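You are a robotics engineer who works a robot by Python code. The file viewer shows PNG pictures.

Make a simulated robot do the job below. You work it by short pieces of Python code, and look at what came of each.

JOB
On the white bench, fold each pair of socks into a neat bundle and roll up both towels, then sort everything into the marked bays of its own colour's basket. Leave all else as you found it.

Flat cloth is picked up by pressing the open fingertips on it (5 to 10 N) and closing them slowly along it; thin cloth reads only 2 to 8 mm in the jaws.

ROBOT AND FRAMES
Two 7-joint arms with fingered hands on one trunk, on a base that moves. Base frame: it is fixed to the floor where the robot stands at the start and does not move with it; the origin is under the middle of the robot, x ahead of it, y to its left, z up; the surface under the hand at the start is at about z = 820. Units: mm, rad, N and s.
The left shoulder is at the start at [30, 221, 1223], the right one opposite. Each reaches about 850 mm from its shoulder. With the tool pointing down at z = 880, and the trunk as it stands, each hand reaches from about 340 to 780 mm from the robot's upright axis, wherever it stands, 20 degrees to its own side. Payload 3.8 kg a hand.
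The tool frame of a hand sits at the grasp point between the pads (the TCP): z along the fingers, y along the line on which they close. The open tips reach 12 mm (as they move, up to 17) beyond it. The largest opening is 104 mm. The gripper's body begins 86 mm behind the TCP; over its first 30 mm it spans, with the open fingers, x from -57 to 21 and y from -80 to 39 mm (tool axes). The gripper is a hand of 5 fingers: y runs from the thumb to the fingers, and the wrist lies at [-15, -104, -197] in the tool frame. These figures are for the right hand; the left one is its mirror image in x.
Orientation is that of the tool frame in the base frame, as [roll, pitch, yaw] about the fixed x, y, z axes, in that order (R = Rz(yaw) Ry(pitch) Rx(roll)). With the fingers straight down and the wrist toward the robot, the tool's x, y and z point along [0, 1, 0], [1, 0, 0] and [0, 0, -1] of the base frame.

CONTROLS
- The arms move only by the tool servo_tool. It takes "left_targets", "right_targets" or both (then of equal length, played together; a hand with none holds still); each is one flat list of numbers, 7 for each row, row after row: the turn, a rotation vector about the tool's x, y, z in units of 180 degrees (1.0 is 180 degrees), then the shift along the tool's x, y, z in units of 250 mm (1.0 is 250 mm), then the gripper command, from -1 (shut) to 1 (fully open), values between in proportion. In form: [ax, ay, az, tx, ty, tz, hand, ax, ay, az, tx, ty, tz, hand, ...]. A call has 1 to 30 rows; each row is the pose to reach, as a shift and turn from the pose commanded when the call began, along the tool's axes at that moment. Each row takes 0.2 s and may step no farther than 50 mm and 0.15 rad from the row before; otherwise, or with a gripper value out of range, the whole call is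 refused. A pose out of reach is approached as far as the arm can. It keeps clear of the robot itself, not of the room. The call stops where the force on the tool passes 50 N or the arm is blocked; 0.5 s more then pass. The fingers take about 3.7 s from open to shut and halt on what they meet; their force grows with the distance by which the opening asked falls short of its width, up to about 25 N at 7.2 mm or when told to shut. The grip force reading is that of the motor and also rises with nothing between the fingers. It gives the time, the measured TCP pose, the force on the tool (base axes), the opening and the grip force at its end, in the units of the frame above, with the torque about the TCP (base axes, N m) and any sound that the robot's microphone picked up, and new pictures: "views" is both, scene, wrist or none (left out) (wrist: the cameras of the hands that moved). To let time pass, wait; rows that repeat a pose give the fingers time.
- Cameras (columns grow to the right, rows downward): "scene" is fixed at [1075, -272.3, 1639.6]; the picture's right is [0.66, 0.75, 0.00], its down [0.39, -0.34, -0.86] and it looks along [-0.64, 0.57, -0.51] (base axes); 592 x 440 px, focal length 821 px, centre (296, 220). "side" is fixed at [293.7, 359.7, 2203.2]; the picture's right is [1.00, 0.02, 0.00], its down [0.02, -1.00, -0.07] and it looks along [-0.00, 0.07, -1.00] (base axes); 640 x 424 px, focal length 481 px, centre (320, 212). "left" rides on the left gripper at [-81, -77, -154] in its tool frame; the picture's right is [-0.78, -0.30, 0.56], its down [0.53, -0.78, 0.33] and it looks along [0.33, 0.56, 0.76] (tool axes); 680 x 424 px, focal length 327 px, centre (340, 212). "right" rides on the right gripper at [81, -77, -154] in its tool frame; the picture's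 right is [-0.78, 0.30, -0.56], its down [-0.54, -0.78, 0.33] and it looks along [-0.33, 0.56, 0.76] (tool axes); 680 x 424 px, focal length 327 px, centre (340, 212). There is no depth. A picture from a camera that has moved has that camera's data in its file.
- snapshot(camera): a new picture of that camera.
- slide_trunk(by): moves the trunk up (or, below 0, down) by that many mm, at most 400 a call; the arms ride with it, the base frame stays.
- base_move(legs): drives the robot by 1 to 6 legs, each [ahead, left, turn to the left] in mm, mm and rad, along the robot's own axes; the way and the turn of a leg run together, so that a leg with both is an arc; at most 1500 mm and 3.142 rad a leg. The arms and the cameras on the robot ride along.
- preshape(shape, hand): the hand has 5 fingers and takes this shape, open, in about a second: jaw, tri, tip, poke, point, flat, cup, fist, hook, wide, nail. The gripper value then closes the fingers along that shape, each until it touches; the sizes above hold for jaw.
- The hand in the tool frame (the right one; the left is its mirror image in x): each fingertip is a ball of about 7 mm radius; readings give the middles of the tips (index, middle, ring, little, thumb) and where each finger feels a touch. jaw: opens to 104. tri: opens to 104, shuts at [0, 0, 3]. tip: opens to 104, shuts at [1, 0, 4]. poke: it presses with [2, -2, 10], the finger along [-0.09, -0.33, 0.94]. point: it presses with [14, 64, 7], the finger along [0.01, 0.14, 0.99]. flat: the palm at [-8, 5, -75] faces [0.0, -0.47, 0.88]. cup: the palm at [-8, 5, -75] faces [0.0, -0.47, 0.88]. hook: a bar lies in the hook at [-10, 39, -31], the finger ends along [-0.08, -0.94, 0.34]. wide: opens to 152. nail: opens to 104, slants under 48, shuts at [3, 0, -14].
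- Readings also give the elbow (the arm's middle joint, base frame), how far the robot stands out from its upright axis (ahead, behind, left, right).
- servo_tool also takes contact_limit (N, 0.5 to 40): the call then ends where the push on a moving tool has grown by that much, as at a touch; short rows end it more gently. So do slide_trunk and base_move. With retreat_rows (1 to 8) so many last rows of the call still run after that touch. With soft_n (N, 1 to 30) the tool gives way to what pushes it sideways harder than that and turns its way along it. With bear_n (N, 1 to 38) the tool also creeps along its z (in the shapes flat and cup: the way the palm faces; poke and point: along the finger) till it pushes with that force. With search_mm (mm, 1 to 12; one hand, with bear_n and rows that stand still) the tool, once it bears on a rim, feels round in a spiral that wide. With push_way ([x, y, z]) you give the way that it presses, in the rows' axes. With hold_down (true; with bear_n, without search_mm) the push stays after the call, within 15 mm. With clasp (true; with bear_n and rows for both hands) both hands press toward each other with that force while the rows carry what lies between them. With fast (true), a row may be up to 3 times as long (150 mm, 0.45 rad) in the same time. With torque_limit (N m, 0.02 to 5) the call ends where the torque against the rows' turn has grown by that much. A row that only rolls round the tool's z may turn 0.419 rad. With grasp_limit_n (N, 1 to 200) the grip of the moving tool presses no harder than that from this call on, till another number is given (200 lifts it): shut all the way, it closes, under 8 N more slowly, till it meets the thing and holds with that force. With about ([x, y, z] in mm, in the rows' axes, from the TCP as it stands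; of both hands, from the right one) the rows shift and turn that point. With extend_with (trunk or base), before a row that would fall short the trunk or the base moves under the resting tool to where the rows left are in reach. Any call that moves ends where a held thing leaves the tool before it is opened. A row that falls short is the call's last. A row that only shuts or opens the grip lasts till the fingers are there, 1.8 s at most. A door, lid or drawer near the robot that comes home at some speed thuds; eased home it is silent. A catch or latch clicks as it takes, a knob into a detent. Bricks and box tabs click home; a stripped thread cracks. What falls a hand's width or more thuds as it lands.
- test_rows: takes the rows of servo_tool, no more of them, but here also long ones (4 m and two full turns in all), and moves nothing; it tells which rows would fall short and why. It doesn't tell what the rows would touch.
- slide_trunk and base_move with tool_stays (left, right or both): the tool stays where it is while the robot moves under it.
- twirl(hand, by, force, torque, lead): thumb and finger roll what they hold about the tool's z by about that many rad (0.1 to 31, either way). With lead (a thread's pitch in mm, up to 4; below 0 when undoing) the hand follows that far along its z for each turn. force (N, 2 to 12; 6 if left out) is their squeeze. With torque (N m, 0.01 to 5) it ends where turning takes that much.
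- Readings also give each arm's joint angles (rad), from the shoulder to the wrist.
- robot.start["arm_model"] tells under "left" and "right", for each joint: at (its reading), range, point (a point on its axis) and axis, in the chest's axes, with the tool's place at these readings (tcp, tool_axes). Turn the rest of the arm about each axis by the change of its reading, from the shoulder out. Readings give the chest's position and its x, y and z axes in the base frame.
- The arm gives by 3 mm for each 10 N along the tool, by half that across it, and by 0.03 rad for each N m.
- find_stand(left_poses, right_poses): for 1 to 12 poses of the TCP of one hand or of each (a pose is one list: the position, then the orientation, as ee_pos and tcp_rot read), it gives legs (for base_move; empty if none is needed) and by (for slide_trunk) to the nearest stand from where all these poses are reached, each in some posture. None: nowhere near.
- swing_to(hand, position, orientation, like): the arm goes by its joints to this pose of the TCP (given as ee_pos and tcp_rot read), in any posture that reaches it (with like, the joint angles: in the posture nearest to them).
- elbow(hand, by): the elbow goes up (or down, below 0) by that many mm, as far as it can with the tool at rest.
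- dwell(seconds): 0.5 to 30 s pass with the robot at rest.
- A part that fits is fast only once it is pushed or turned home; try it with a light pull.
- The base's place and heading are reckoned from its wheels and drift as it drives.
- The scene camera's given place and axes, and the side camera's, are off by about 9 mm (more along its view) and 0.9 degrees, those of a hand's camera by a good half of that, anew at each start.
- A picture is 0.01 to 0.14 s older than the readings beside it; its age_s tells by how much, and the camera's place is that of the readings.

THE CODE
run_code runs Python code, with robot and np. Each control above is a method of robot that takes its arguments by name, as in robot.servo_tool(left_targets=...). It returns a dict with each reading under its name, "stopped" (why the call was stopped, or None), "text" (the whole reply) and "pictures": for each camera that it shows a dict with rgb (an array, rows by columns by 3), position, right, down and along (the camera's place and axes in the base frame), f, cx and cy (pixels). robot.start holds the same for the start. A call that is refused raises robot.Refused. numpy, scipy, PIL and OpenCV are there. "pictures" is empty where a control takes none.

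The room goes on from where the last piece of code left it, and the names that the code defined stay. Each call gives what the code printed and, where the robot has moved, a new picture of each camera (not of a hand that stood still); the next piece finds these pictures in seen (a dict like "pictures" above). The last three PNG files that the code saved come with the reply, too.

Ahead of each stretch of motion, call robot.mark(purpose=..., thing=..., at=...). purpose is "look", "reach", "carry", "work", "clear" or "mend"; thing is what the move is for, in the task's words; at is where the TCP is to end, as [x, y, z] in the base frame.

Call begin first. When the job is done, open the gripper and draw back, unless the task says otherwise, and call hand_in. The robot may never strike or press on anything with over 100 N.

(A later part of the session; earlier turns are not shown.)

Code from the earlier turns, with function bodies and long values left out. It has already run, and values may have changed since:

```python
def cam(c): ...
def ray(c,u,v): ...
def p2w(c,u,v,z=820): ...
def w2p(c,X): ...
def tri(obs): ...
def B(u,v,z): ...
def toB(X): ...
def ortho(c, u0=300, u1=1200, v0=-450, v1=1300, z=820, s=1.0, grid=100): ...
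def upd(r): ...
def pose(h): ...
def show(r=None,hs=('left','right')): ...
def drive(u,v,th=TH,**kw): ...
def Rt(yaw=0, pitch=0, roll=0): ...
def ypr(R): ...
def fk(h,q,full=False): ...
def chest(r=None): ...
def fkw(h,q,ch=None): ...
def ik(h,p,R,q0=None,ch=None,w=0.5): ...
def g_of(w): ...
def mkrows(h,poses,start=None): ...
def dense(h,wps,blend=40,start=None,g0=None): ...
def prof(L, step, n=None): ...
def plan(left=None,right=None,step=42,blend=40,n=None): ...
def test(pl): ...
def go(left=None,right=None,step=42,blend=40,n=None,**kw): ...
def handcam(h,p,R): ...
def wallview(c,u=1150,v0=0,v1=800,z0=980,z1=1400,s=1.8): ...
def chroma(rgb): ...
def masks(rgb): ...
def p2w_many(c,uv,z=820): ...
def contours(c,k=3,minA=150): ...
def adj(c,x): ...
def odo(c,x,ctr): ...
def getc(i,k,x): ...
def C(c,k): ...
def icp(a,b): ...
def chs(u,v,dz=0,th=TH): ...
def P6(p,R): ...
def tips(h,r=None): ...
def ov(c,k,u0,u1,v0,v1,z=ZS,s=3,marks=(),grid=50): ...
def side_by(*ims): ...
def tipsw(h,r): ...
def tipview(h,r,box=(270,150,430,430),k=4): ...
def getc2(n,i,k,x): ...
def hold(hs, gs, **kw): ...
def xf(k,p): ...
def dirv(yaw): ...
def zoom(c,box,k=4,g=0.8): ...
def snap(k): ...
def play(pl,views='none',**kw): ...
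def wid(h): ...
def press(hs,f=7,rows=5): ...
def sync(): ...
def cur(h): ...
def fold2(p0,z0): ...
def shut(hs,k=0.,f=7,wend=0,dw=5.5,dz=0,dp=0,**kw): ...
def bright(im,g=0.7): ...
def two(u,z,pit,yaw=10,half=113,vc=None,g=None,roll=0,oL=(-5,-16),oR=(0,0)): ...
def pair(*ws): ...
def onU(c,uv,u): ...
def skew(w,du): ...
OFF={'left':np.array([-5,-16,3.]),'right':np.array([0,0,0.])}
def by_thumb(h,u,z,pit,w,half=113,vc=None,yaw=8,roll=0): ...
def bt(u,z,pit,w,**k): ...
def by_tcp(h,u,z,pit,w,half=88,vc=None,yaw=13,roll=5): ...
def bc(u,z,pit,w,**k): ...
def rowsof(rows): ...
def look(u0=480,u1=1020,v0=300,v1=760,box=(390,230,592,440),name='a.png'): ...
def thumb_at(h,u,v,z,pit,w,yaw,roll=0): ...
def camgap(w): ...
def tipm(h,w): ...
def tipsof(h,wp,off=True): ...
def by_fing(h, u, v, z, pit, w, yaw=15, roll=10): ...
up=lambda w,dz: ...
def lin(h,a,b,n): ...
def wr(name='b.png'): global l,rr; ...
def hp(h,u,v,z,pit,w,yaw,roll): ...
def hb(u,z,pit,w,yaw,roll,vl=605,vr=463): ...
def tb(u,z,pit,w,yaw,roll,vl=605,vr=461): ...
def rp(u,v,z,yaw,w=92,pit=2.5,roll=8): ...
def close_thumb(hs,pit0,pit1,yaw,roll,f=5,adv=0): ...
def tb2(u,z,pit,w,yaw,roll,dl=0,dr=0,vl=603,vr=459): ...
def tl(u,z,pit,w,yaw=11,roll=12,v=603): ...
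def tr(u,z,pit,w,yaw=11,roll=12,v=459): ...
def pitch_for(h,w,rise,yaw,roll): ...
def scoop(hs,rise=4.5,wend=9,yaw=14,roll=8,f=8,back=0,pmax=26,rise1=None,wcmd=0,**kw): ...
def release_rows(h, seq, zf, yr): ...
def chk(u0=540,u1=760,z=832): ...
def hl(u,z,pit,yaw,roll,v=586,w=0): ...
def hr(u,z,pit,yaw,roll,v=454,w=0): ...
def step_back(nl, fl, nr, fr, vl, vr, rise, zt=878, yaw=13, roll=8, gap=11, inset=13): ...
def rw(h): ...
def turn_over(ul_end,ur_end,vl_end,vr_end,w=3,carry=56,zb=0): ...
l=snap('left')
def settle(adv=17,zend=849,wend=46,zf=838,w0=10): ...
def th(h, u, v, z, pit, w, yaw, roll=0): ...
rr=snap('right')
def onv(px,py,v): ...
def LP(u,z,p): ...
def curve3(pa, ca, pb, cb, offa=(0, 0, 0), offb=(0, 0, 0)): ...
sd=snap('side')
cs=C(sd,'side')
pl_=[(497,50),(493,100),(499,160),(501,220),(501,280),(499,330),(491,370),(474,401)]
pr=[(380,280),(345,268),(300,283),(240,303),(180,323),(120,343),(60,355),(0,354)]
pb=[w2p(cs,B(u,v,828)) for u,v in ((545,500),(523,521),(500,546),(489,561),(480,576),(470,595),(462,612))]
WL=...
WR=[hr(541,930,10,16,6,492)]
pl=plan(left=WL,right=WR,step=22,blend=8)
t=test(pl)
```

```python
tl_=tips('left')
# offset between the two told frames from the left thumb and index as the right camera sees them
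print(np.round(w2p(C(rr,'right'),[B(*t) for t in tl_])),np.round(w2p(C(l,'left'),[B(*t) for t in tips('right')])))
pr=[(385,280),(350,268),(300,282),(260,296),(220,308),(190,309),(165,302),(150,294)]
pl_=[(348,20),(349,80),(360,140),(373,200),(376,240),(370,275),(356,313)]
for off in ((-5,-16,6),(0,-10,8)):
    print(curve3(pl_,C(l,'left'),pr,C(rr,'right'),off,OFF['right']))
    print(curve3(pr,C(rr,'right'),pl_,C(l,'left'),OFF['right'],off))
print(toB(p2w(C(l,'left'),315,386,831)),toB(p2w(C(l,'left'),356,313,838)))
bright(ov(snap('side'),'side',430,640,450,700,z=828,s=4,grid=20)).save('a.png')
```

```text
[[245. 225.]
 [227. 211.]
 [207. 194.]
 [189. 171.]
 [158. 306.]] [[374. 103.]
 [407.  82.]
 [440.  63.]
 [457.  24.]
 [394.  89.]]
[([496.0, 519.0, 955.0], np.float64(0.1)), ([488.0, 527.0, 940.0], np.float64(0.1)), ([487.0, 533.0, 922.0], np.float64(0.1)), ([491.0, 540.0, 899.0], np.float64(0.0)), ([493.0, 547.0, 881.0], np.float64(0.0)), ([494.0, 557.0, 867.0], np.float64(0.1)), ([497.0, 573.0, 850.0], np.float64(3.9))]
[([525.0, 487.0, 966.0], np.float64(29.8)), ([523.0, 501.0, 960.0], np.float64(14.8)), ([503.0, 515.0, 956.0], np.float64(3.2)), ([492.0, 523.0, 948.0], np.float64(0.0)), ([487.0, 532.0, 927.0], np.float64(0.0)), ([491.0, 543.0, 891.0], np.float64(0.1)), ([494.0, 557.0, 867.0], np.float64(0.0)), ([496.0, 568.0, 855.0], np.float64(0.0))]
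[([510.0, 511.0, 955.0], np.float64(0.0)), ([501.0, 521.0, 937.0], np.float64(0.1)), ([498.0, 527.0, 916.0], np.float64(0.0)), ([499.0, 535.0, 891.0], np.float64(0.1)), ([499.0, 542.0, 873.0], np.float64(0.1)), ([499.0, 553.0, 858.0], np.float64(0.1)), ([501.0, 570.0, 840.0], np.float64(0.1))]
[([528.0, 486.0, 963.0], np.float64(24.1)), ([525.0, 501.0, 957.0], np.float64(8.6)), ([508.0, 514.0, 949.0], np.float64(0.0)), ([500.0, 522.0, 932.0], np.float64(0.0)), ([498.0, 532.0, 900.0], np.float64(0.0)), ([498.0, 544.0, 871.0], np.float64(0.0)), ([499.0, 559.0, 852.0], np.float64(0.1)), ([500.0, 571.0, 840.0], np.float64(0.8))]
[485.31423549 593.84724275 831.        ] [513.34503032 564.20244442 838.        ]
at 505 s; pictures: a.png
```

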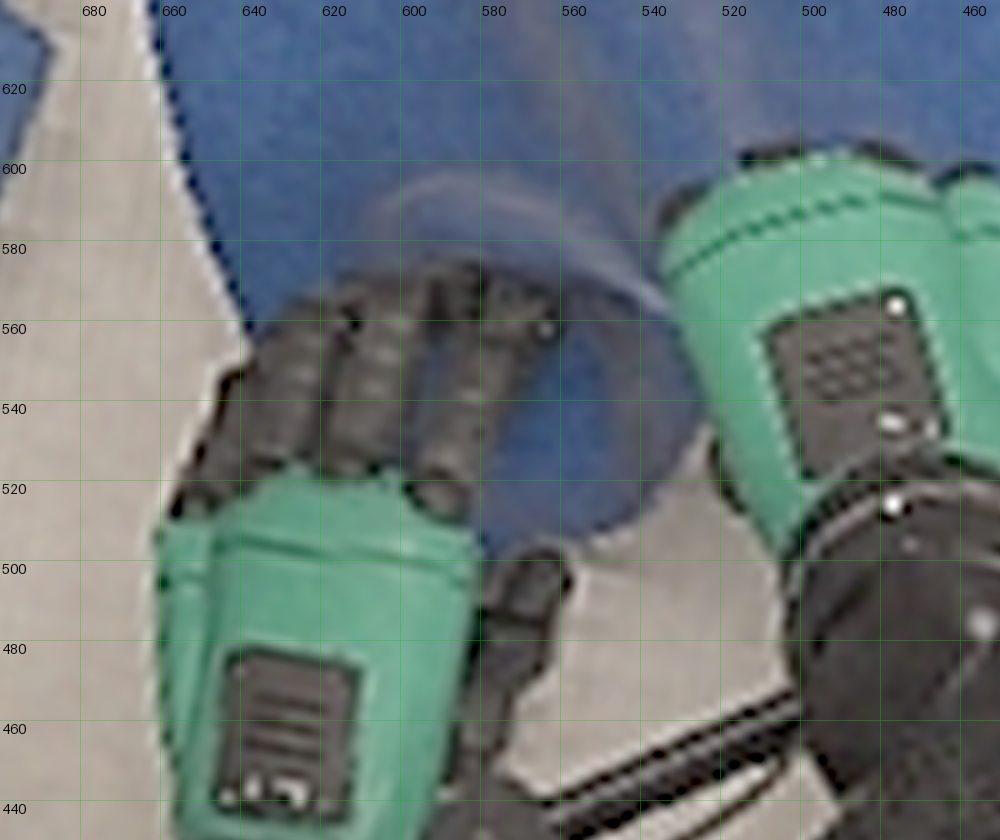

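```python
sync()
seq=[(503,556,839,36,52),(511,552,839,38,46),(519,552,841,40,41),(522,555,848,41,35),(522,558,856,41,30),(522,560,861,41,24),(521,561,863,41,19),(521,561,864,41,13),(521,561,864,41,8),(521,561,864,41,2),(521,561,864,41,0),(521,561,864,41,0)]
pl={'left':[th('left',u,v,z,p,w,0,12) for u,v,z,p,w in seq]};t=test(pl)
if 'every row' in t['text']:
    play(pl);show();print(np.round(tips('left')))
wr();side_by(zoom(l,(180,100,520,424),3,0.6),zoom(rr,(0,100,400,424),2,0.6)).save('a.png')
```

```text
TEST 12 rows: every row is in reach
left fingertips at the last pose, as now bent (base frame): [[429.0, 660.0, 893.0], [428.0, 676.0, 891.0], [425.0, 693.0, 890.0], [417.0, 708.0, 900.0], [376.0, 653.0, 847.0]]
t 508.5 stopped None | base [140. 548.] 0.209 chest [ 132.  551. 1226.]
  left uvz [527.7 562.2 872.1] rot [2.417, 0.156, 1.647] F [0.3, -0.1, 0.4] w 2.5 g 24.1 q [-0.36  0.27 -0.67  2.14 -1.16 -0.6   1.3 ] elb [ 75. 833. 953.]
  right uvz [541.  492.4 929.8] rot [2.97, -0.1, 2.079] F [0.0, 0.6, -0.6] w 0.0 g 25.4 q [ 0.26  0.62 -0.65  2.37  0.23 -1.32  0.7 ] elb [239. 174. 984.]
[[535. 556. 879.]
 [536. 572. 869.]
 [532. 590. 869.]
 [529. 606. 876.]
 [523. 560. 867.]]
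at 508 s; pictures: scene, left, side, b.png, a.png
```

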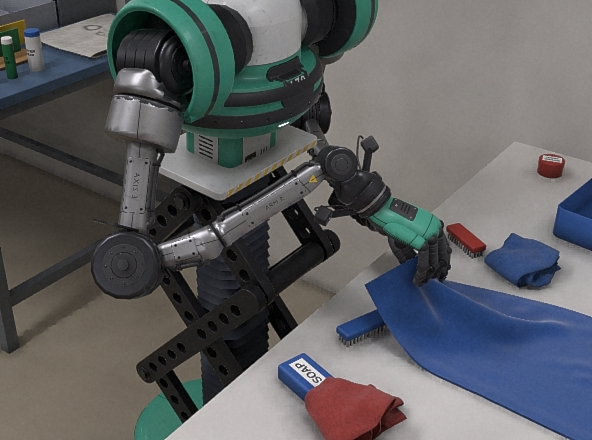

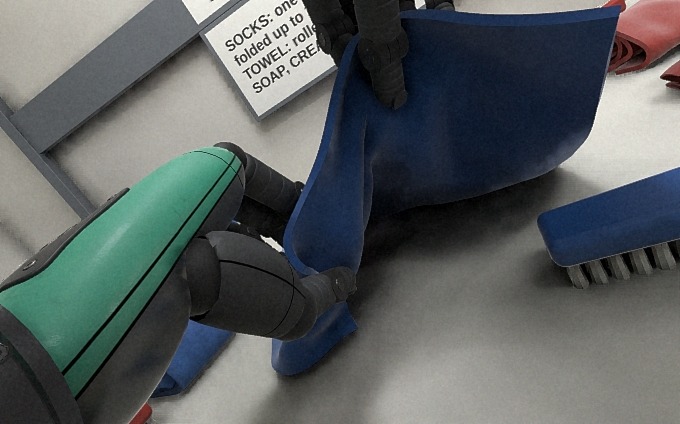

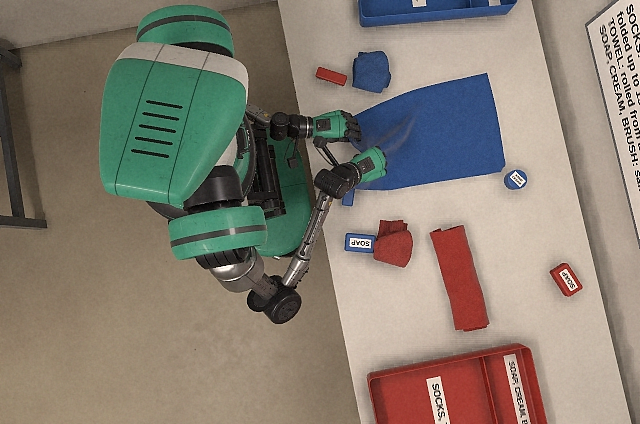

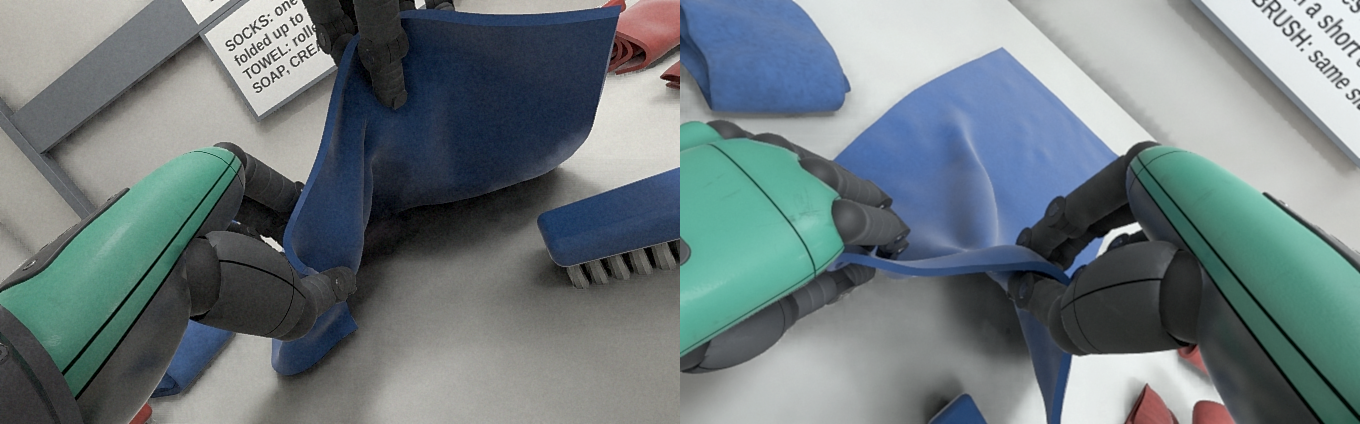

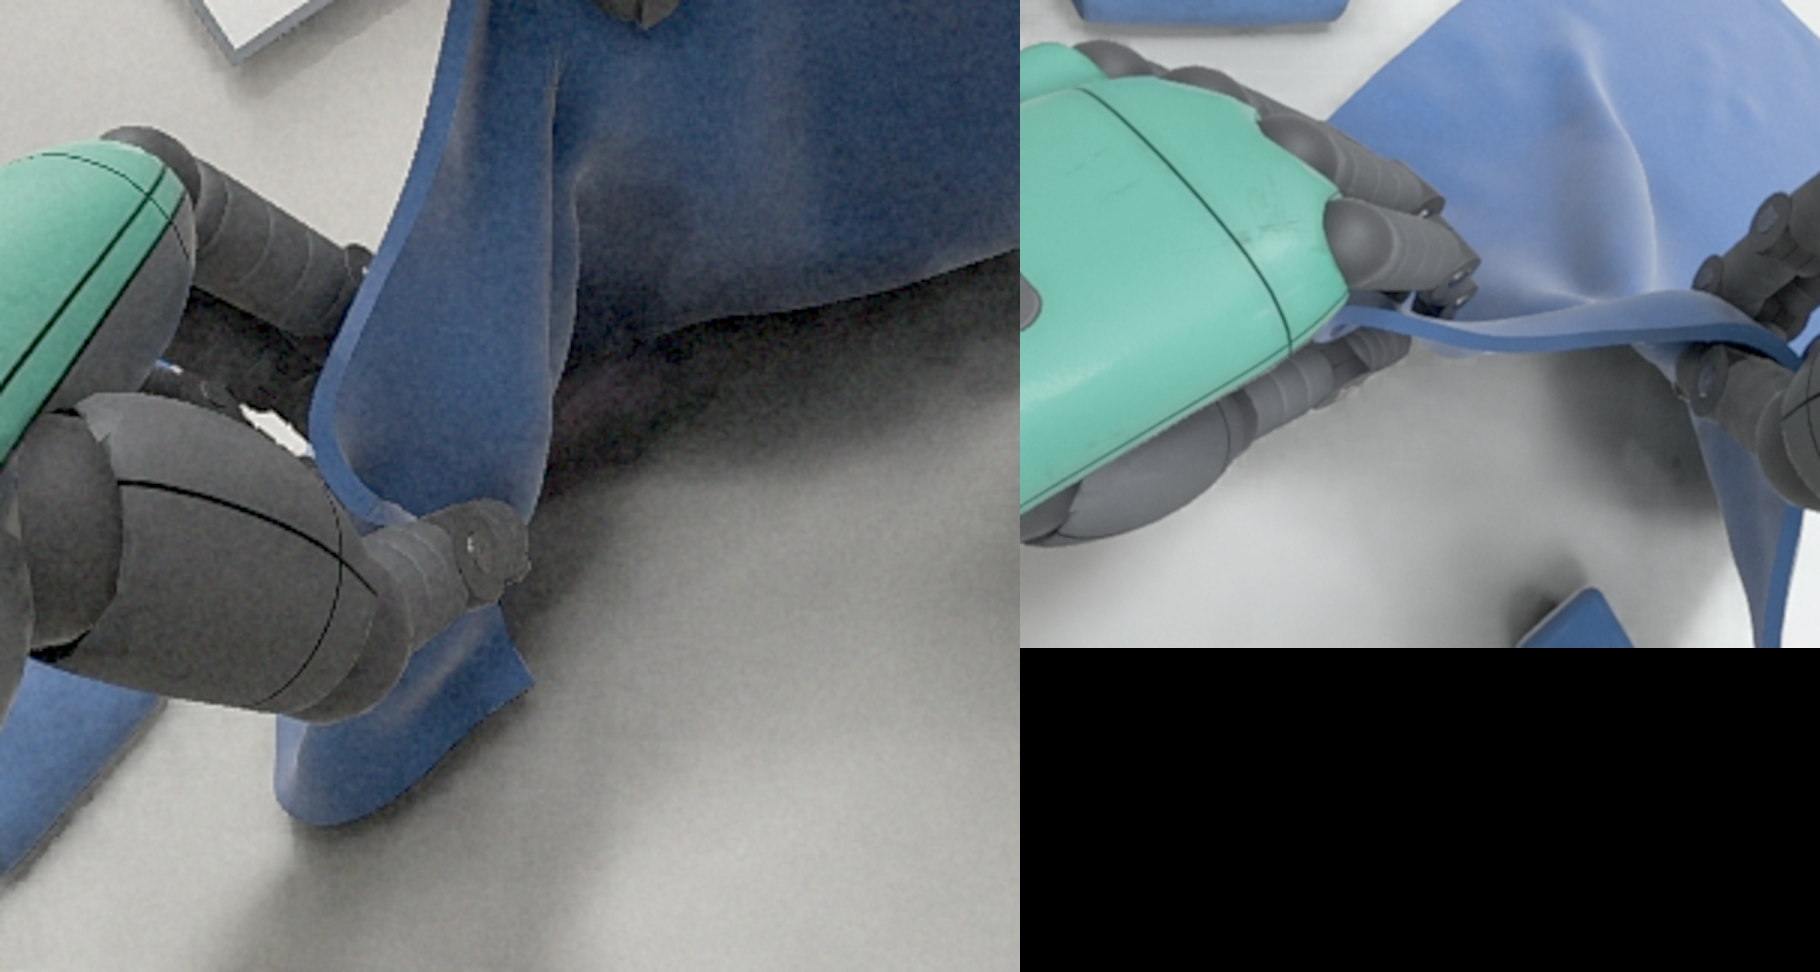

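```python
robot.mark(purpose='work',thing='blue towel (first fold)',at=B(535,548,910).tolist())
sync()
WL=[hl(530,886,34,14,12,583),hl(534,922,16,18,10,599)]
WR=[hr(536,920,12,17,8,493),hr(532,913,16,18,10,494)]
pl=plan(left=WL,right=WR,n=7,blend=8);print([camgap(x).tolist() for x in zip(pl['left'],pl['right'])]);t=test(pl)
if 'every row' in t['text']:
    play(pl);show()
look(420,1020,300,760,box=(320,200,530,400));wr()
```

```text
[[-61.0, 2.0, -118.0], [-56.0, 28.0, -102.0], [-49.0, 53.0, -85.0], [-37.0, 64.0, -59.0], [-22.0, 70.0, -30.0], [-6.0, 76.0, -3.0], [2.0, 78.0, 9.0]]
TEST 7 rows: every row is in reach
left fingertips at the last pose, as now bent (base frame): [[407.0, 690.0, 924.0], [405.0, 707.0, 916.0], [404.0, 725.0, 918.0], [405.0, 741.0, 927.0], [391.0, 696.0, 918.0]]
right fingertips at the last pose, as now bent (base frame): [[420.0, 605.0, 911.0], [427.0, 588.0, 909.0], [432.0, 570.0, 908.0], [439.0, 556.0, 917.0], [414.0, 594.0, 911.0]]
t 510.4 stopped None | base [140. 548.] 0.209 chest [ 131.  551. 1226.]
  left uvz [532.8 597.3 921.3] rot [2.856, 0.166, 1.409] F [1.0, -5.6, -0.9] w 1.4 g 24.9 q [ 0.2   0.76 -0.7   2.39  0.18 -1.06  0.81] elb [ 224.  958. 1003.]
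  right uvz [532.2 496.1 913.6] rot [2.856, -0.174, 2.145] F [-0.8, 5.8, 0.3] w 0.0 g 25.3 q [ 0.11  0.73 -0.62  2.38  0.19 -1.03  0.74] elb [204. 149. 994.]
at 511 s; pictures: scene, right, left, side, a.png, b.png
```

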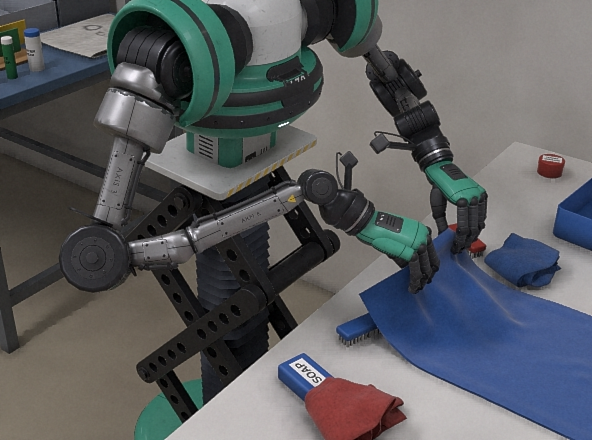

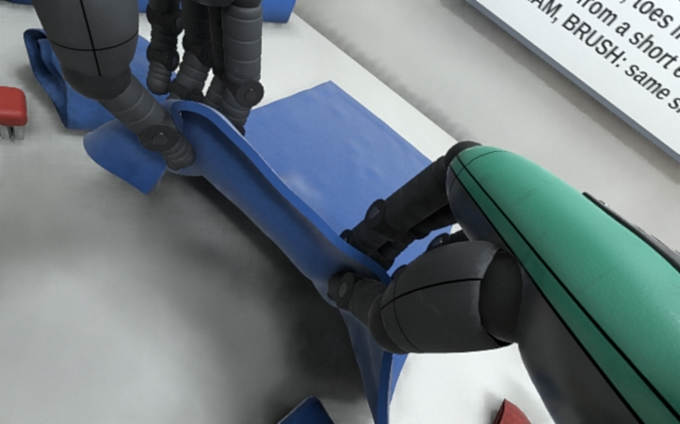

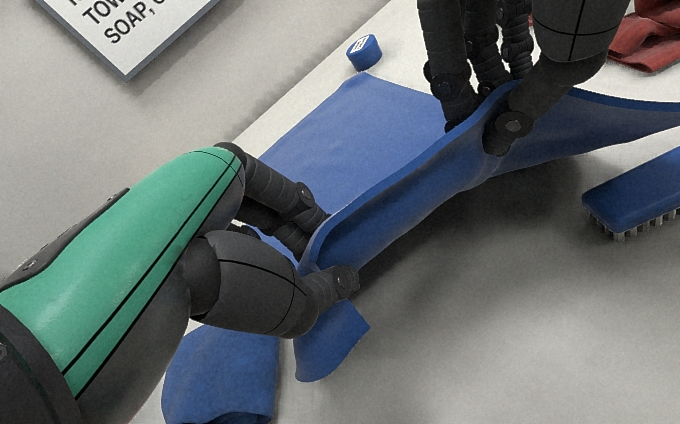

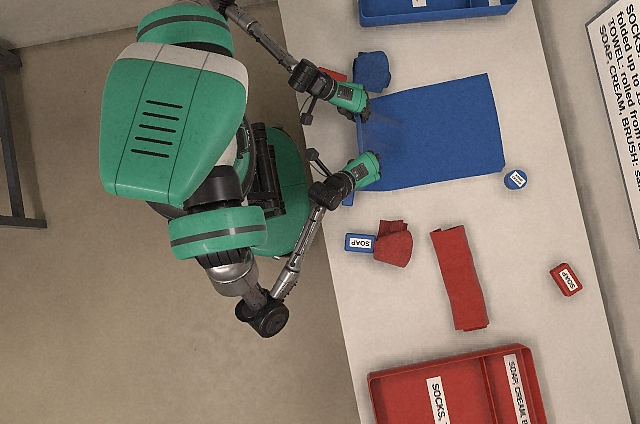

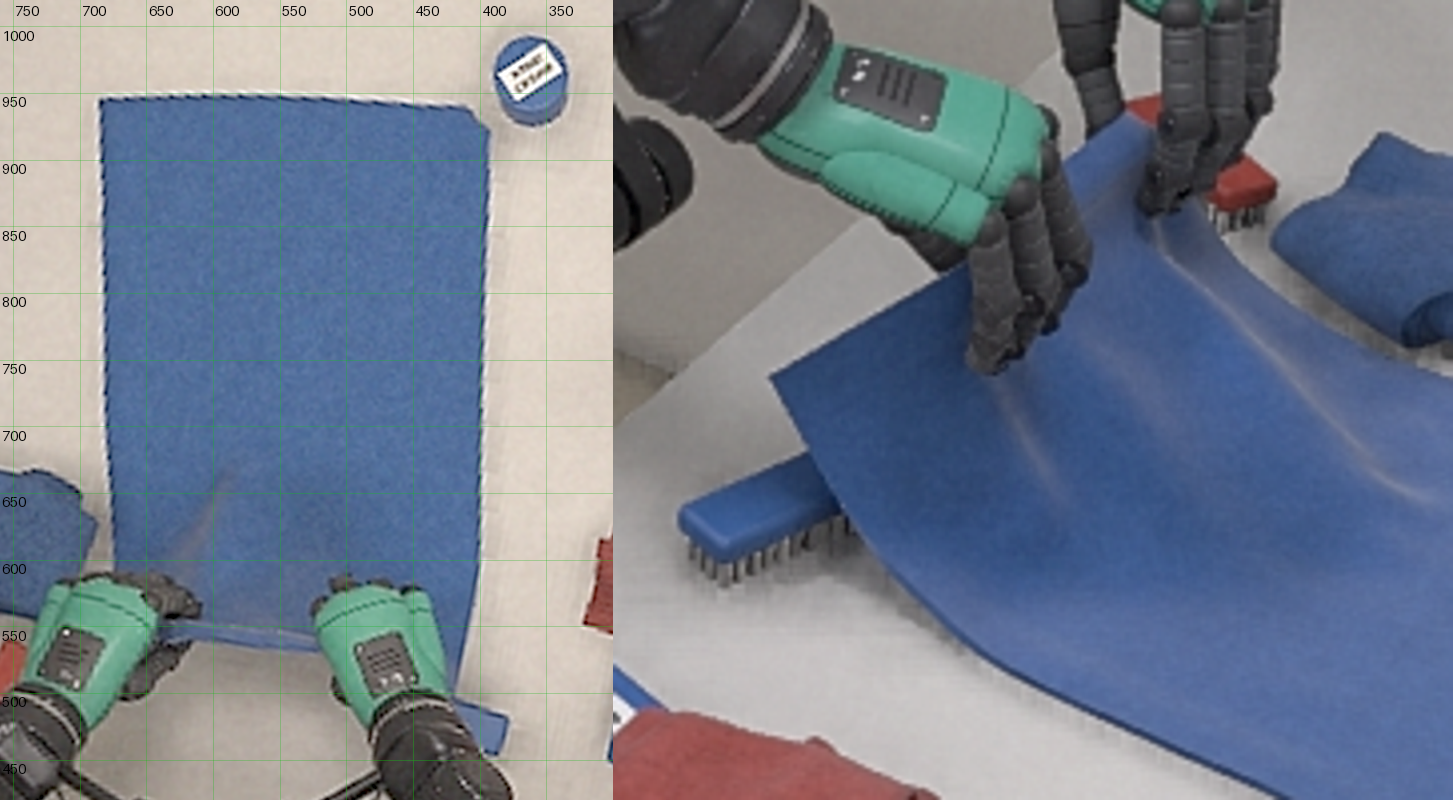

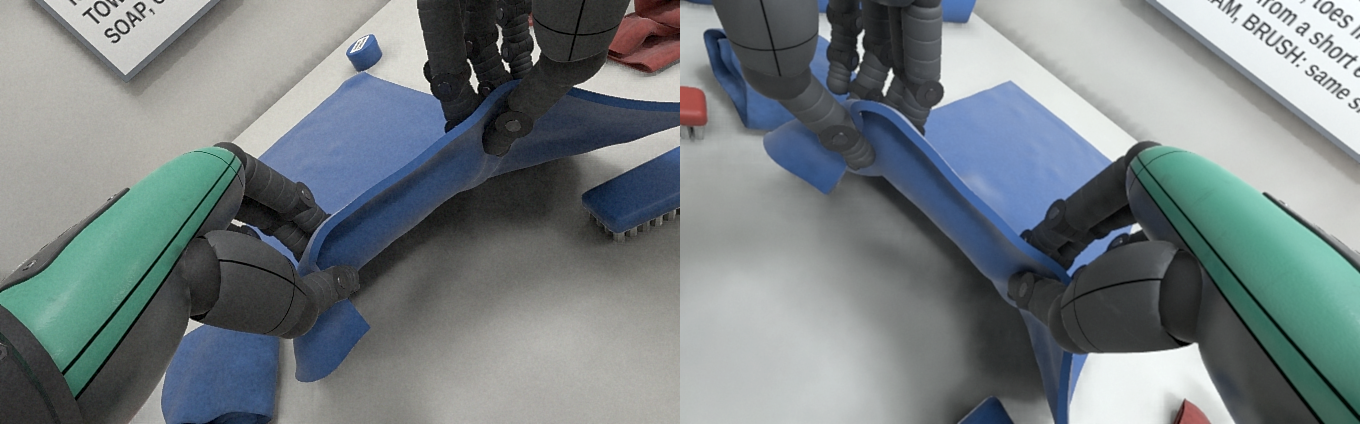

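```python
sync()
def FP(u,z,p,ya,ro,vl=594,vr=497): return hl(u+1,z+8,p,ya,ro,vl),hr(u,z,p,ya,ro,vr)
pl=plan(**pair(FP(548,898,4,16,14),FP(585,882,-16,10,19),FP(635,864,-34,2,22)),step=20,blend=15)
print([camgap(x)[1] for x in zip(pl['left'],pl['right'])]);t=test(pl)
if 'every row' in t['text']:
    play(pl);show()
look(420,1020,300,760,box=(340,220,550,420));wr()
```

```text
[np.float64(75.0), np.float64(72.0), np.float64(70.0), np.float64(67.0), np.float64(65.0), np.float64(62.0), np.float64(60.0), np.float64(58.0), np.float64(56.0), np.float64(55.0), np.float64(54.0), np.float64(54.0), np.float64(54.0), np.float64(54.0), np.float64(55.0), np.float64(57.0), np.float64(59.0), np.float64(60.0)]
TEST 18 rows: every row is in reach
left fingertips at the last pose, as now bent (base frame): [[508.0, 711.0, 867.0], [497.0, 723.0, 863.0], [490.0, 741.0, 863.0], [491.0, 759.0, 867.0], [494.0, 712.0, 876.0]]
right fingertips at the last pose, as now bent (base frame): [[521.0, 625.0, 858.0], [520.0, 607.0, 856.0], [518.0, 589.0, 855.0], [527.0, 573.0, 859.0], [514.0, 617.0, 865.0]]
t 514.5 stopped None | base [140. 548.] 0.209 chest [ 132.  551. 1226.]
  left uvz [637.1 595.5 874.4] rot [-2.515, 0.321, 1.964] F [0.3, -4.0, -0.1] w 1.2 g 25.2 q [ 0.75  0.3  -0.63  1.42  0.83 -1.6   0.78] elb [ 370.  841. 1017.]
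  right uvz [635.5 495.3 863.3] rot [-2.514, -0.313, 1.593] F [-0.1, 5.1, 0.0] w 0.0 g 25.1 q [ 0.72  0.29 -0.59  1.42  0.8  -1.6   0.74] elb [ 362.  262. 1011.]
at 515 s; pictures: scene, right, left, side, a.png, b.png
```

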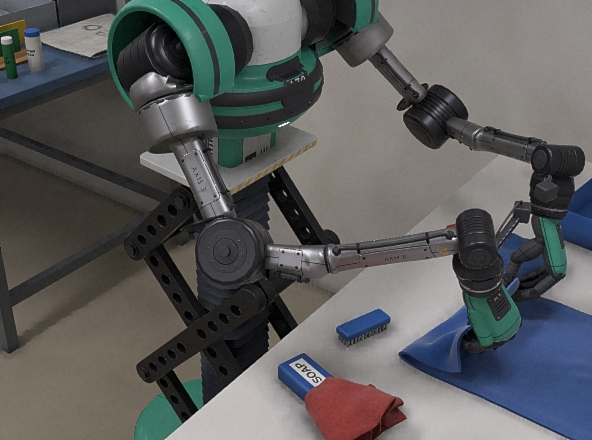

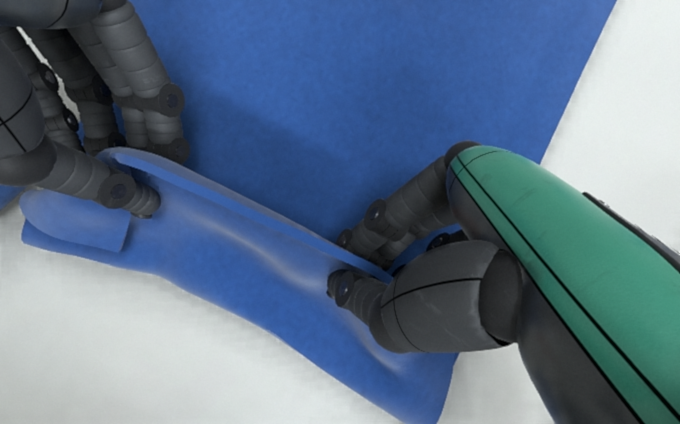

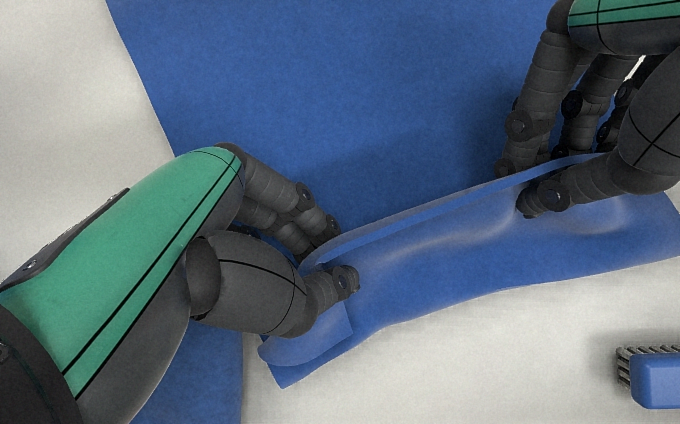

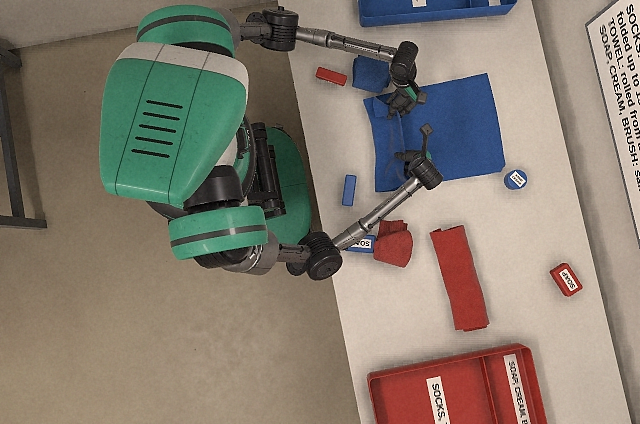

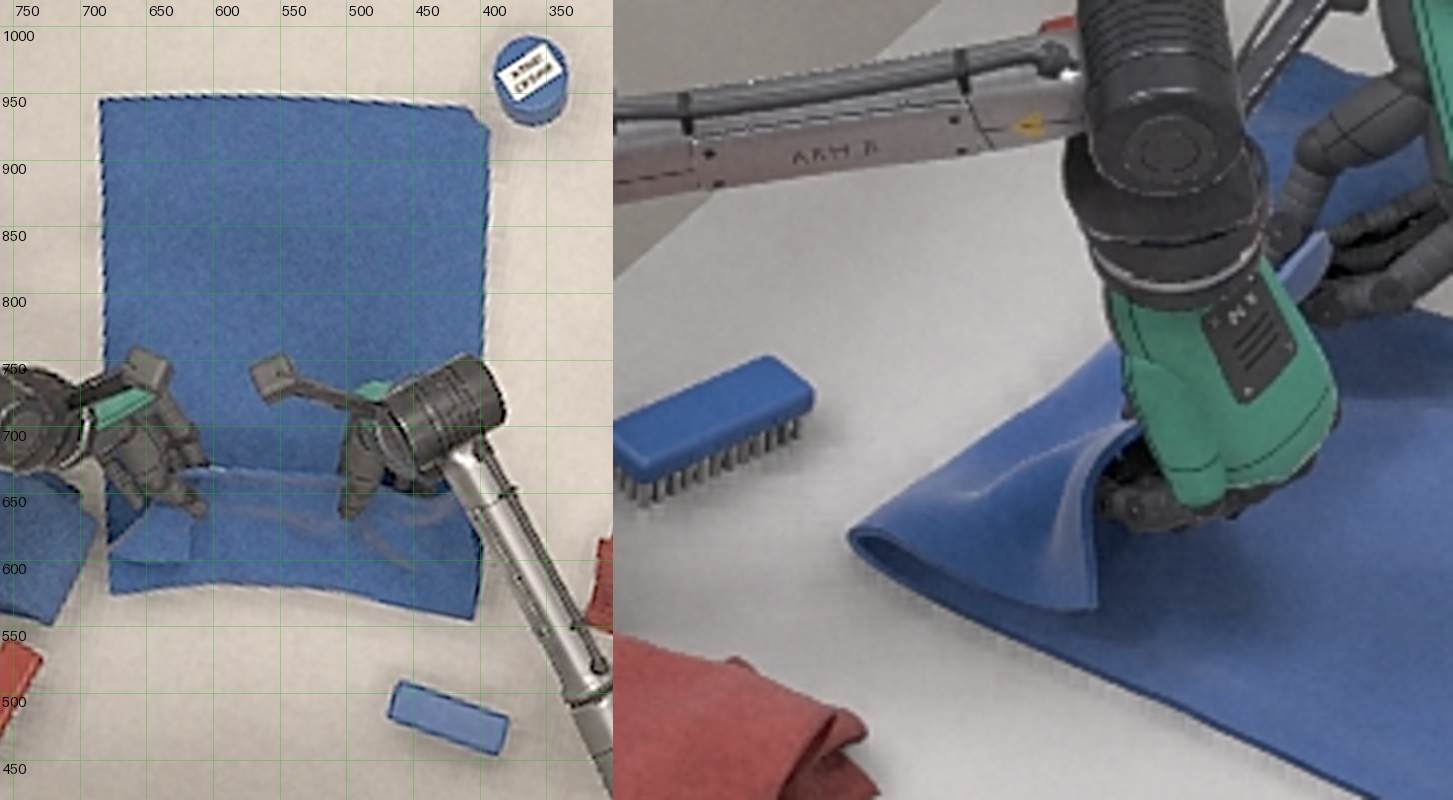

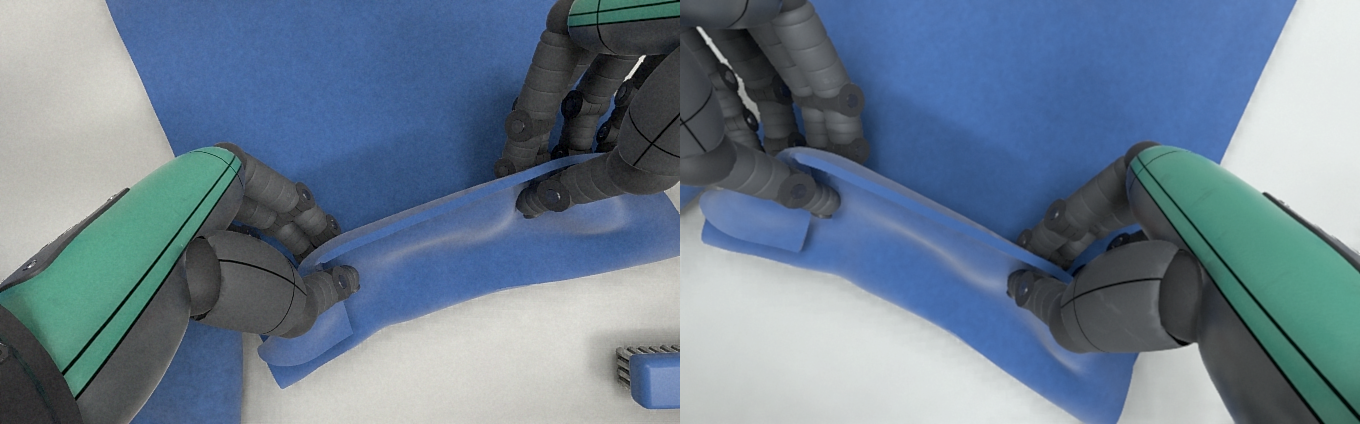

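```python
pl=plan(**pair(FP(600,853,-33,2,21,593,497),FP(562,848,-31,2,21,593,497)),step=18,blend=15)
print([camgap(x)[1] for x in zip(pl['left'],pl['right'])]);t=test(pl)
if 'every row' in t['text']:
    play(pl);show();print(np.round(tips('left')),np.round(tips('right')))
look(420,820,330,730,box=(320,220,530,420));wr()
```

```text
[np.float64(58.0), np.float64(56.0), np.float64(54.0), np.float64(53.0), np.float64(53.0), np.float64(54.0)]
TEST 6 rows: every row is in reach
left fingertips at the last pose, as now bent (base frame): [[437.0, 695.0, 851.0], [425.0, 707.0, 848.0], [419.0, 725.0, 847.0], [421.0, 743.0, 852.0], [422.0, 694.0, 860.0]]
right fingertips at the last pose, as now bent (base frame): [[450.0, 611.0, 841.0], [449.0, 592.0, 840.0], [448.0, 573.0, 839.0], [457.0, 558.0, 844.0], [443.0, 602.0, 849.0]]
t 516.6 stopped None | base [140. 548.] 0.209 chest [ 132.  551. 1226.]
  left uvz [564.1 594.4 857.1] rot [-2.566, 0.315, 1.942] F [0.4, -2.4, 0.3] w 1.2 g 24.9 q [ 0.54  0.43 -0.66  1.77  0.79 -1.58  0.91] elb [318. 877. 991.]
  right uvz [562.6 494.5 847.4] rot [-2.573, -0.305, 1.618] F [0.0, 3.8, 1.4] w 0.0 g 25.3 q [ 0.48  0.41 -0.6   1.78  0.73 -1.59  0.86] elb [305. 229. 982.]
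[[571. 587. 851.]
 [563. 602. 848.]
 [560. 621. 848.]
 [566. 638. 853.]
 [558. 590. 860.]] [[568. 505. 841.]
 [563. 486. 841.]
 [557. 469. 840.]
 [563. 450. 844.]
 [559. 496. 849.]]
at 517 s; pictures: scene, right, left, side, a.png, b.png
```

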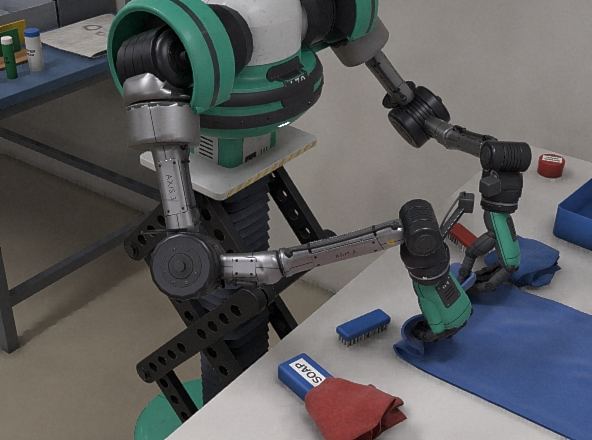

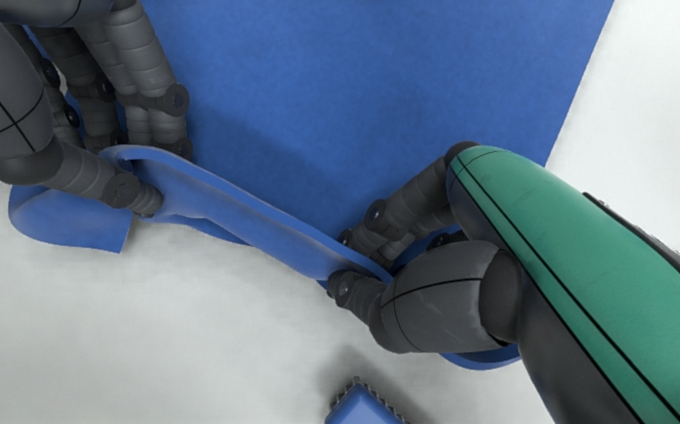

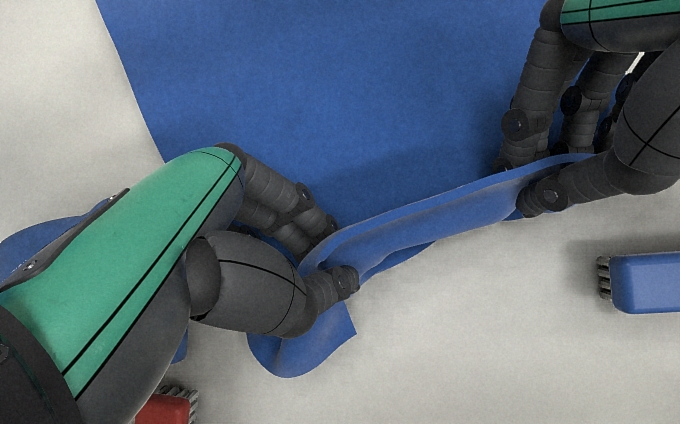

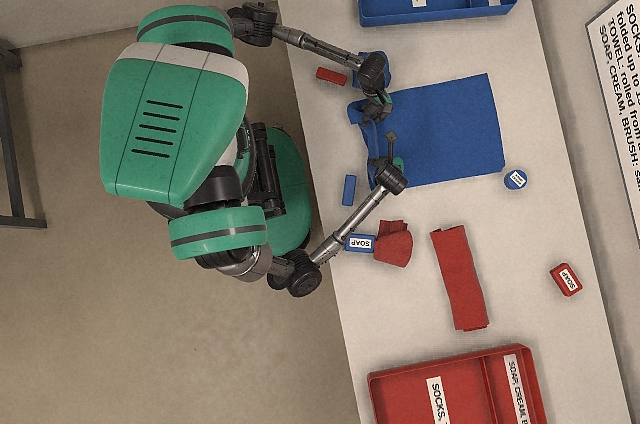

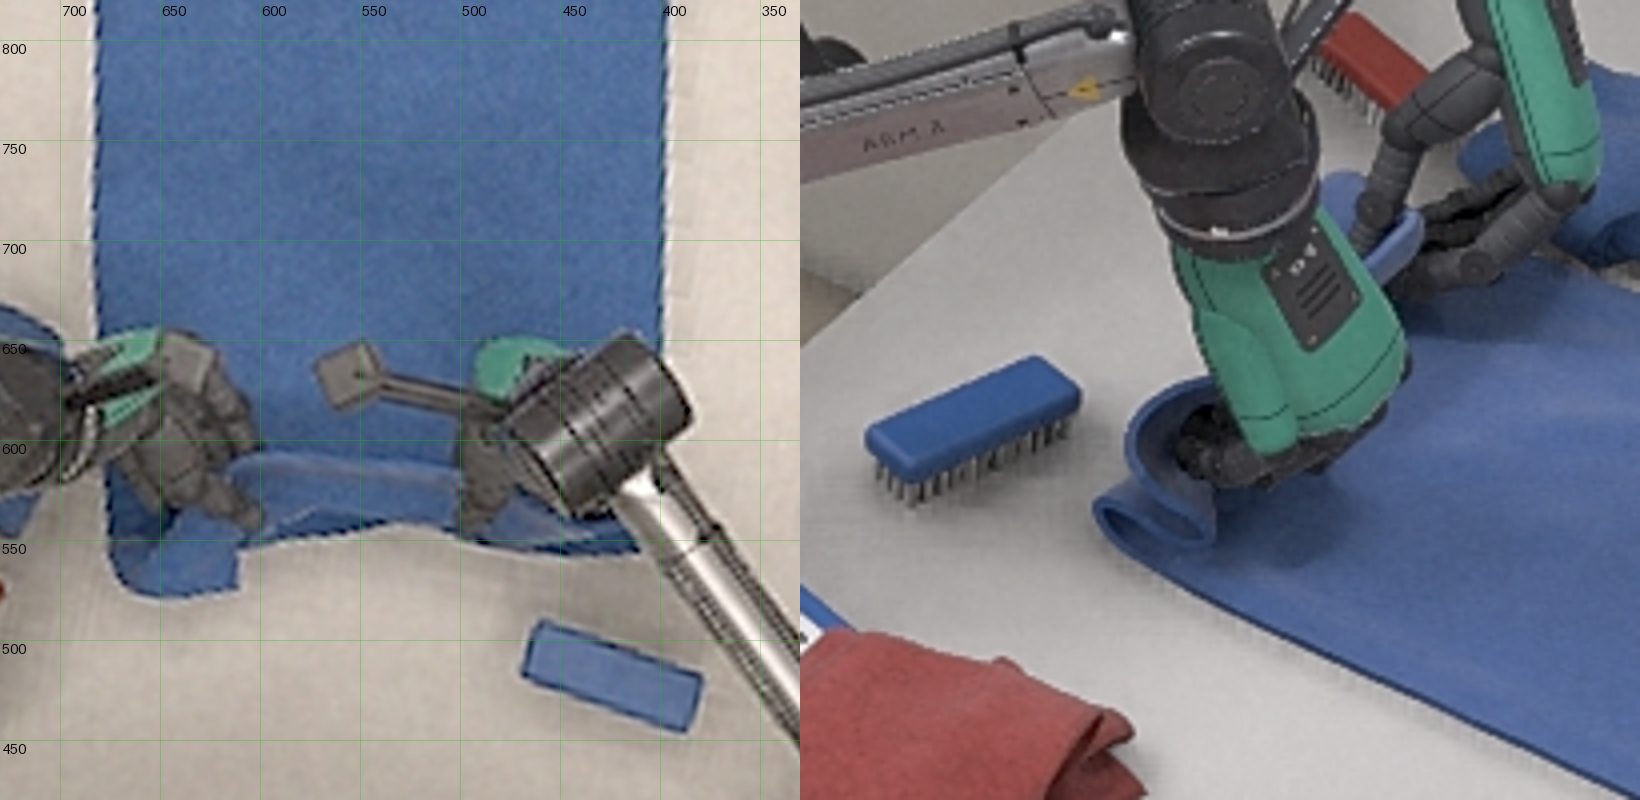

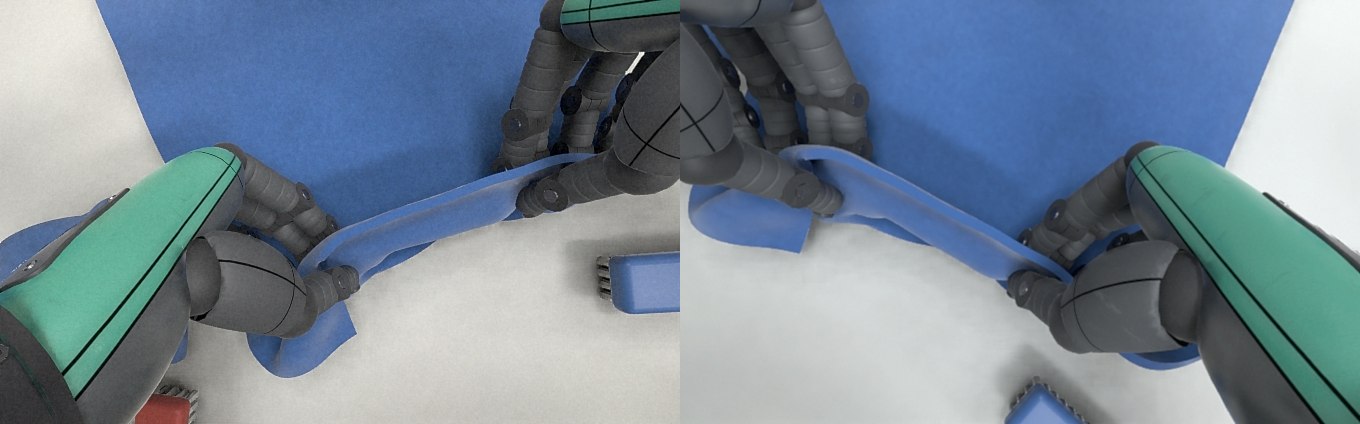

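```python
robot.mark(purpose='mend',thing='blue towel (first fold)',at=B(560,546,847).tolist())
sync()
pl=plan(**pair(FP(552,876,-18,12,19,594,499),FP(532,892,-2,22,14,594,499),FP(506,864,4,26,10,594,499)),step=18,blend=14)
print([camgap(x)[1] for x in zip(pl['left'],pl['right'])]);t=test(pl)
print(tipsof('right',pl['right'][-1],False))
if 'every row' in t['text']:
    play(pl);show()
look(420,820,330,730,box=(320,220,530,420));wr()
```

```text
[np.float64(55.0), np.float64(54.0), np.float64(52.0), np.float64(51.0), np.float64(51.0), np.float64(52.0), np.float64(53.0), np.float64(55.0), np.float64(58.0), np.float64(61.0), np.float64(64.0), np.float64(68.0), np.float64(72.0), np.float64(74.0), np.float64(76.0), np.float64(77.0)]
TEST 16 rows: every row is in reach
left fingertips at the last pose, as now bent (base frame): [[380.0, 679.0, 870.0], [378.0, 695.0, 865.0], [380.0, 714.0, 867.0], [385.0, 729.0, 876.0], [365.0, 685.0, 869.0]]
right fingertips at the last pose, as now bent (base frame): [[392.0, 605.0, 860.0], [400.0, 588.0, 859.0], [407.0, 571.0, 859.0], [418.0, 559.0, 868.0], [387.0, 592.0, 863.0]]
[[509.8 508.2 861.6]
 [517.4 493.3 858.7]
 [525.6 478.4 859.8]
 [534.2 463.9 869.1]
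 [498.8 496.1 860.5]]
t 520.6 stopped None | base [140. 548.] 0.209 chest [ 132.  551. 1226.]
  left uvz [507.1 594.8 871.2] rot [3.066, 0.171, 1.318] F [0.3, -0.3, -0.2] w 0.5 g 25.2 q [ 0.25  0.75 -0.75  2.29  0.41 -1.11  0.65] elb [ 234.  955. 1003.]
  right uvz [505.5 498.8 864.4] rot [3.072, -0.176, 2.248] F [0.0, 0.9, 0.0] w 0.0 g 24.7 q [ 0.16  0.71 -0.67  2.28  0.43 -1.11  0.55] elb [215. 152. 993.]
at 521 s; pictures: scene, right, left, side, a.png, b.png
```

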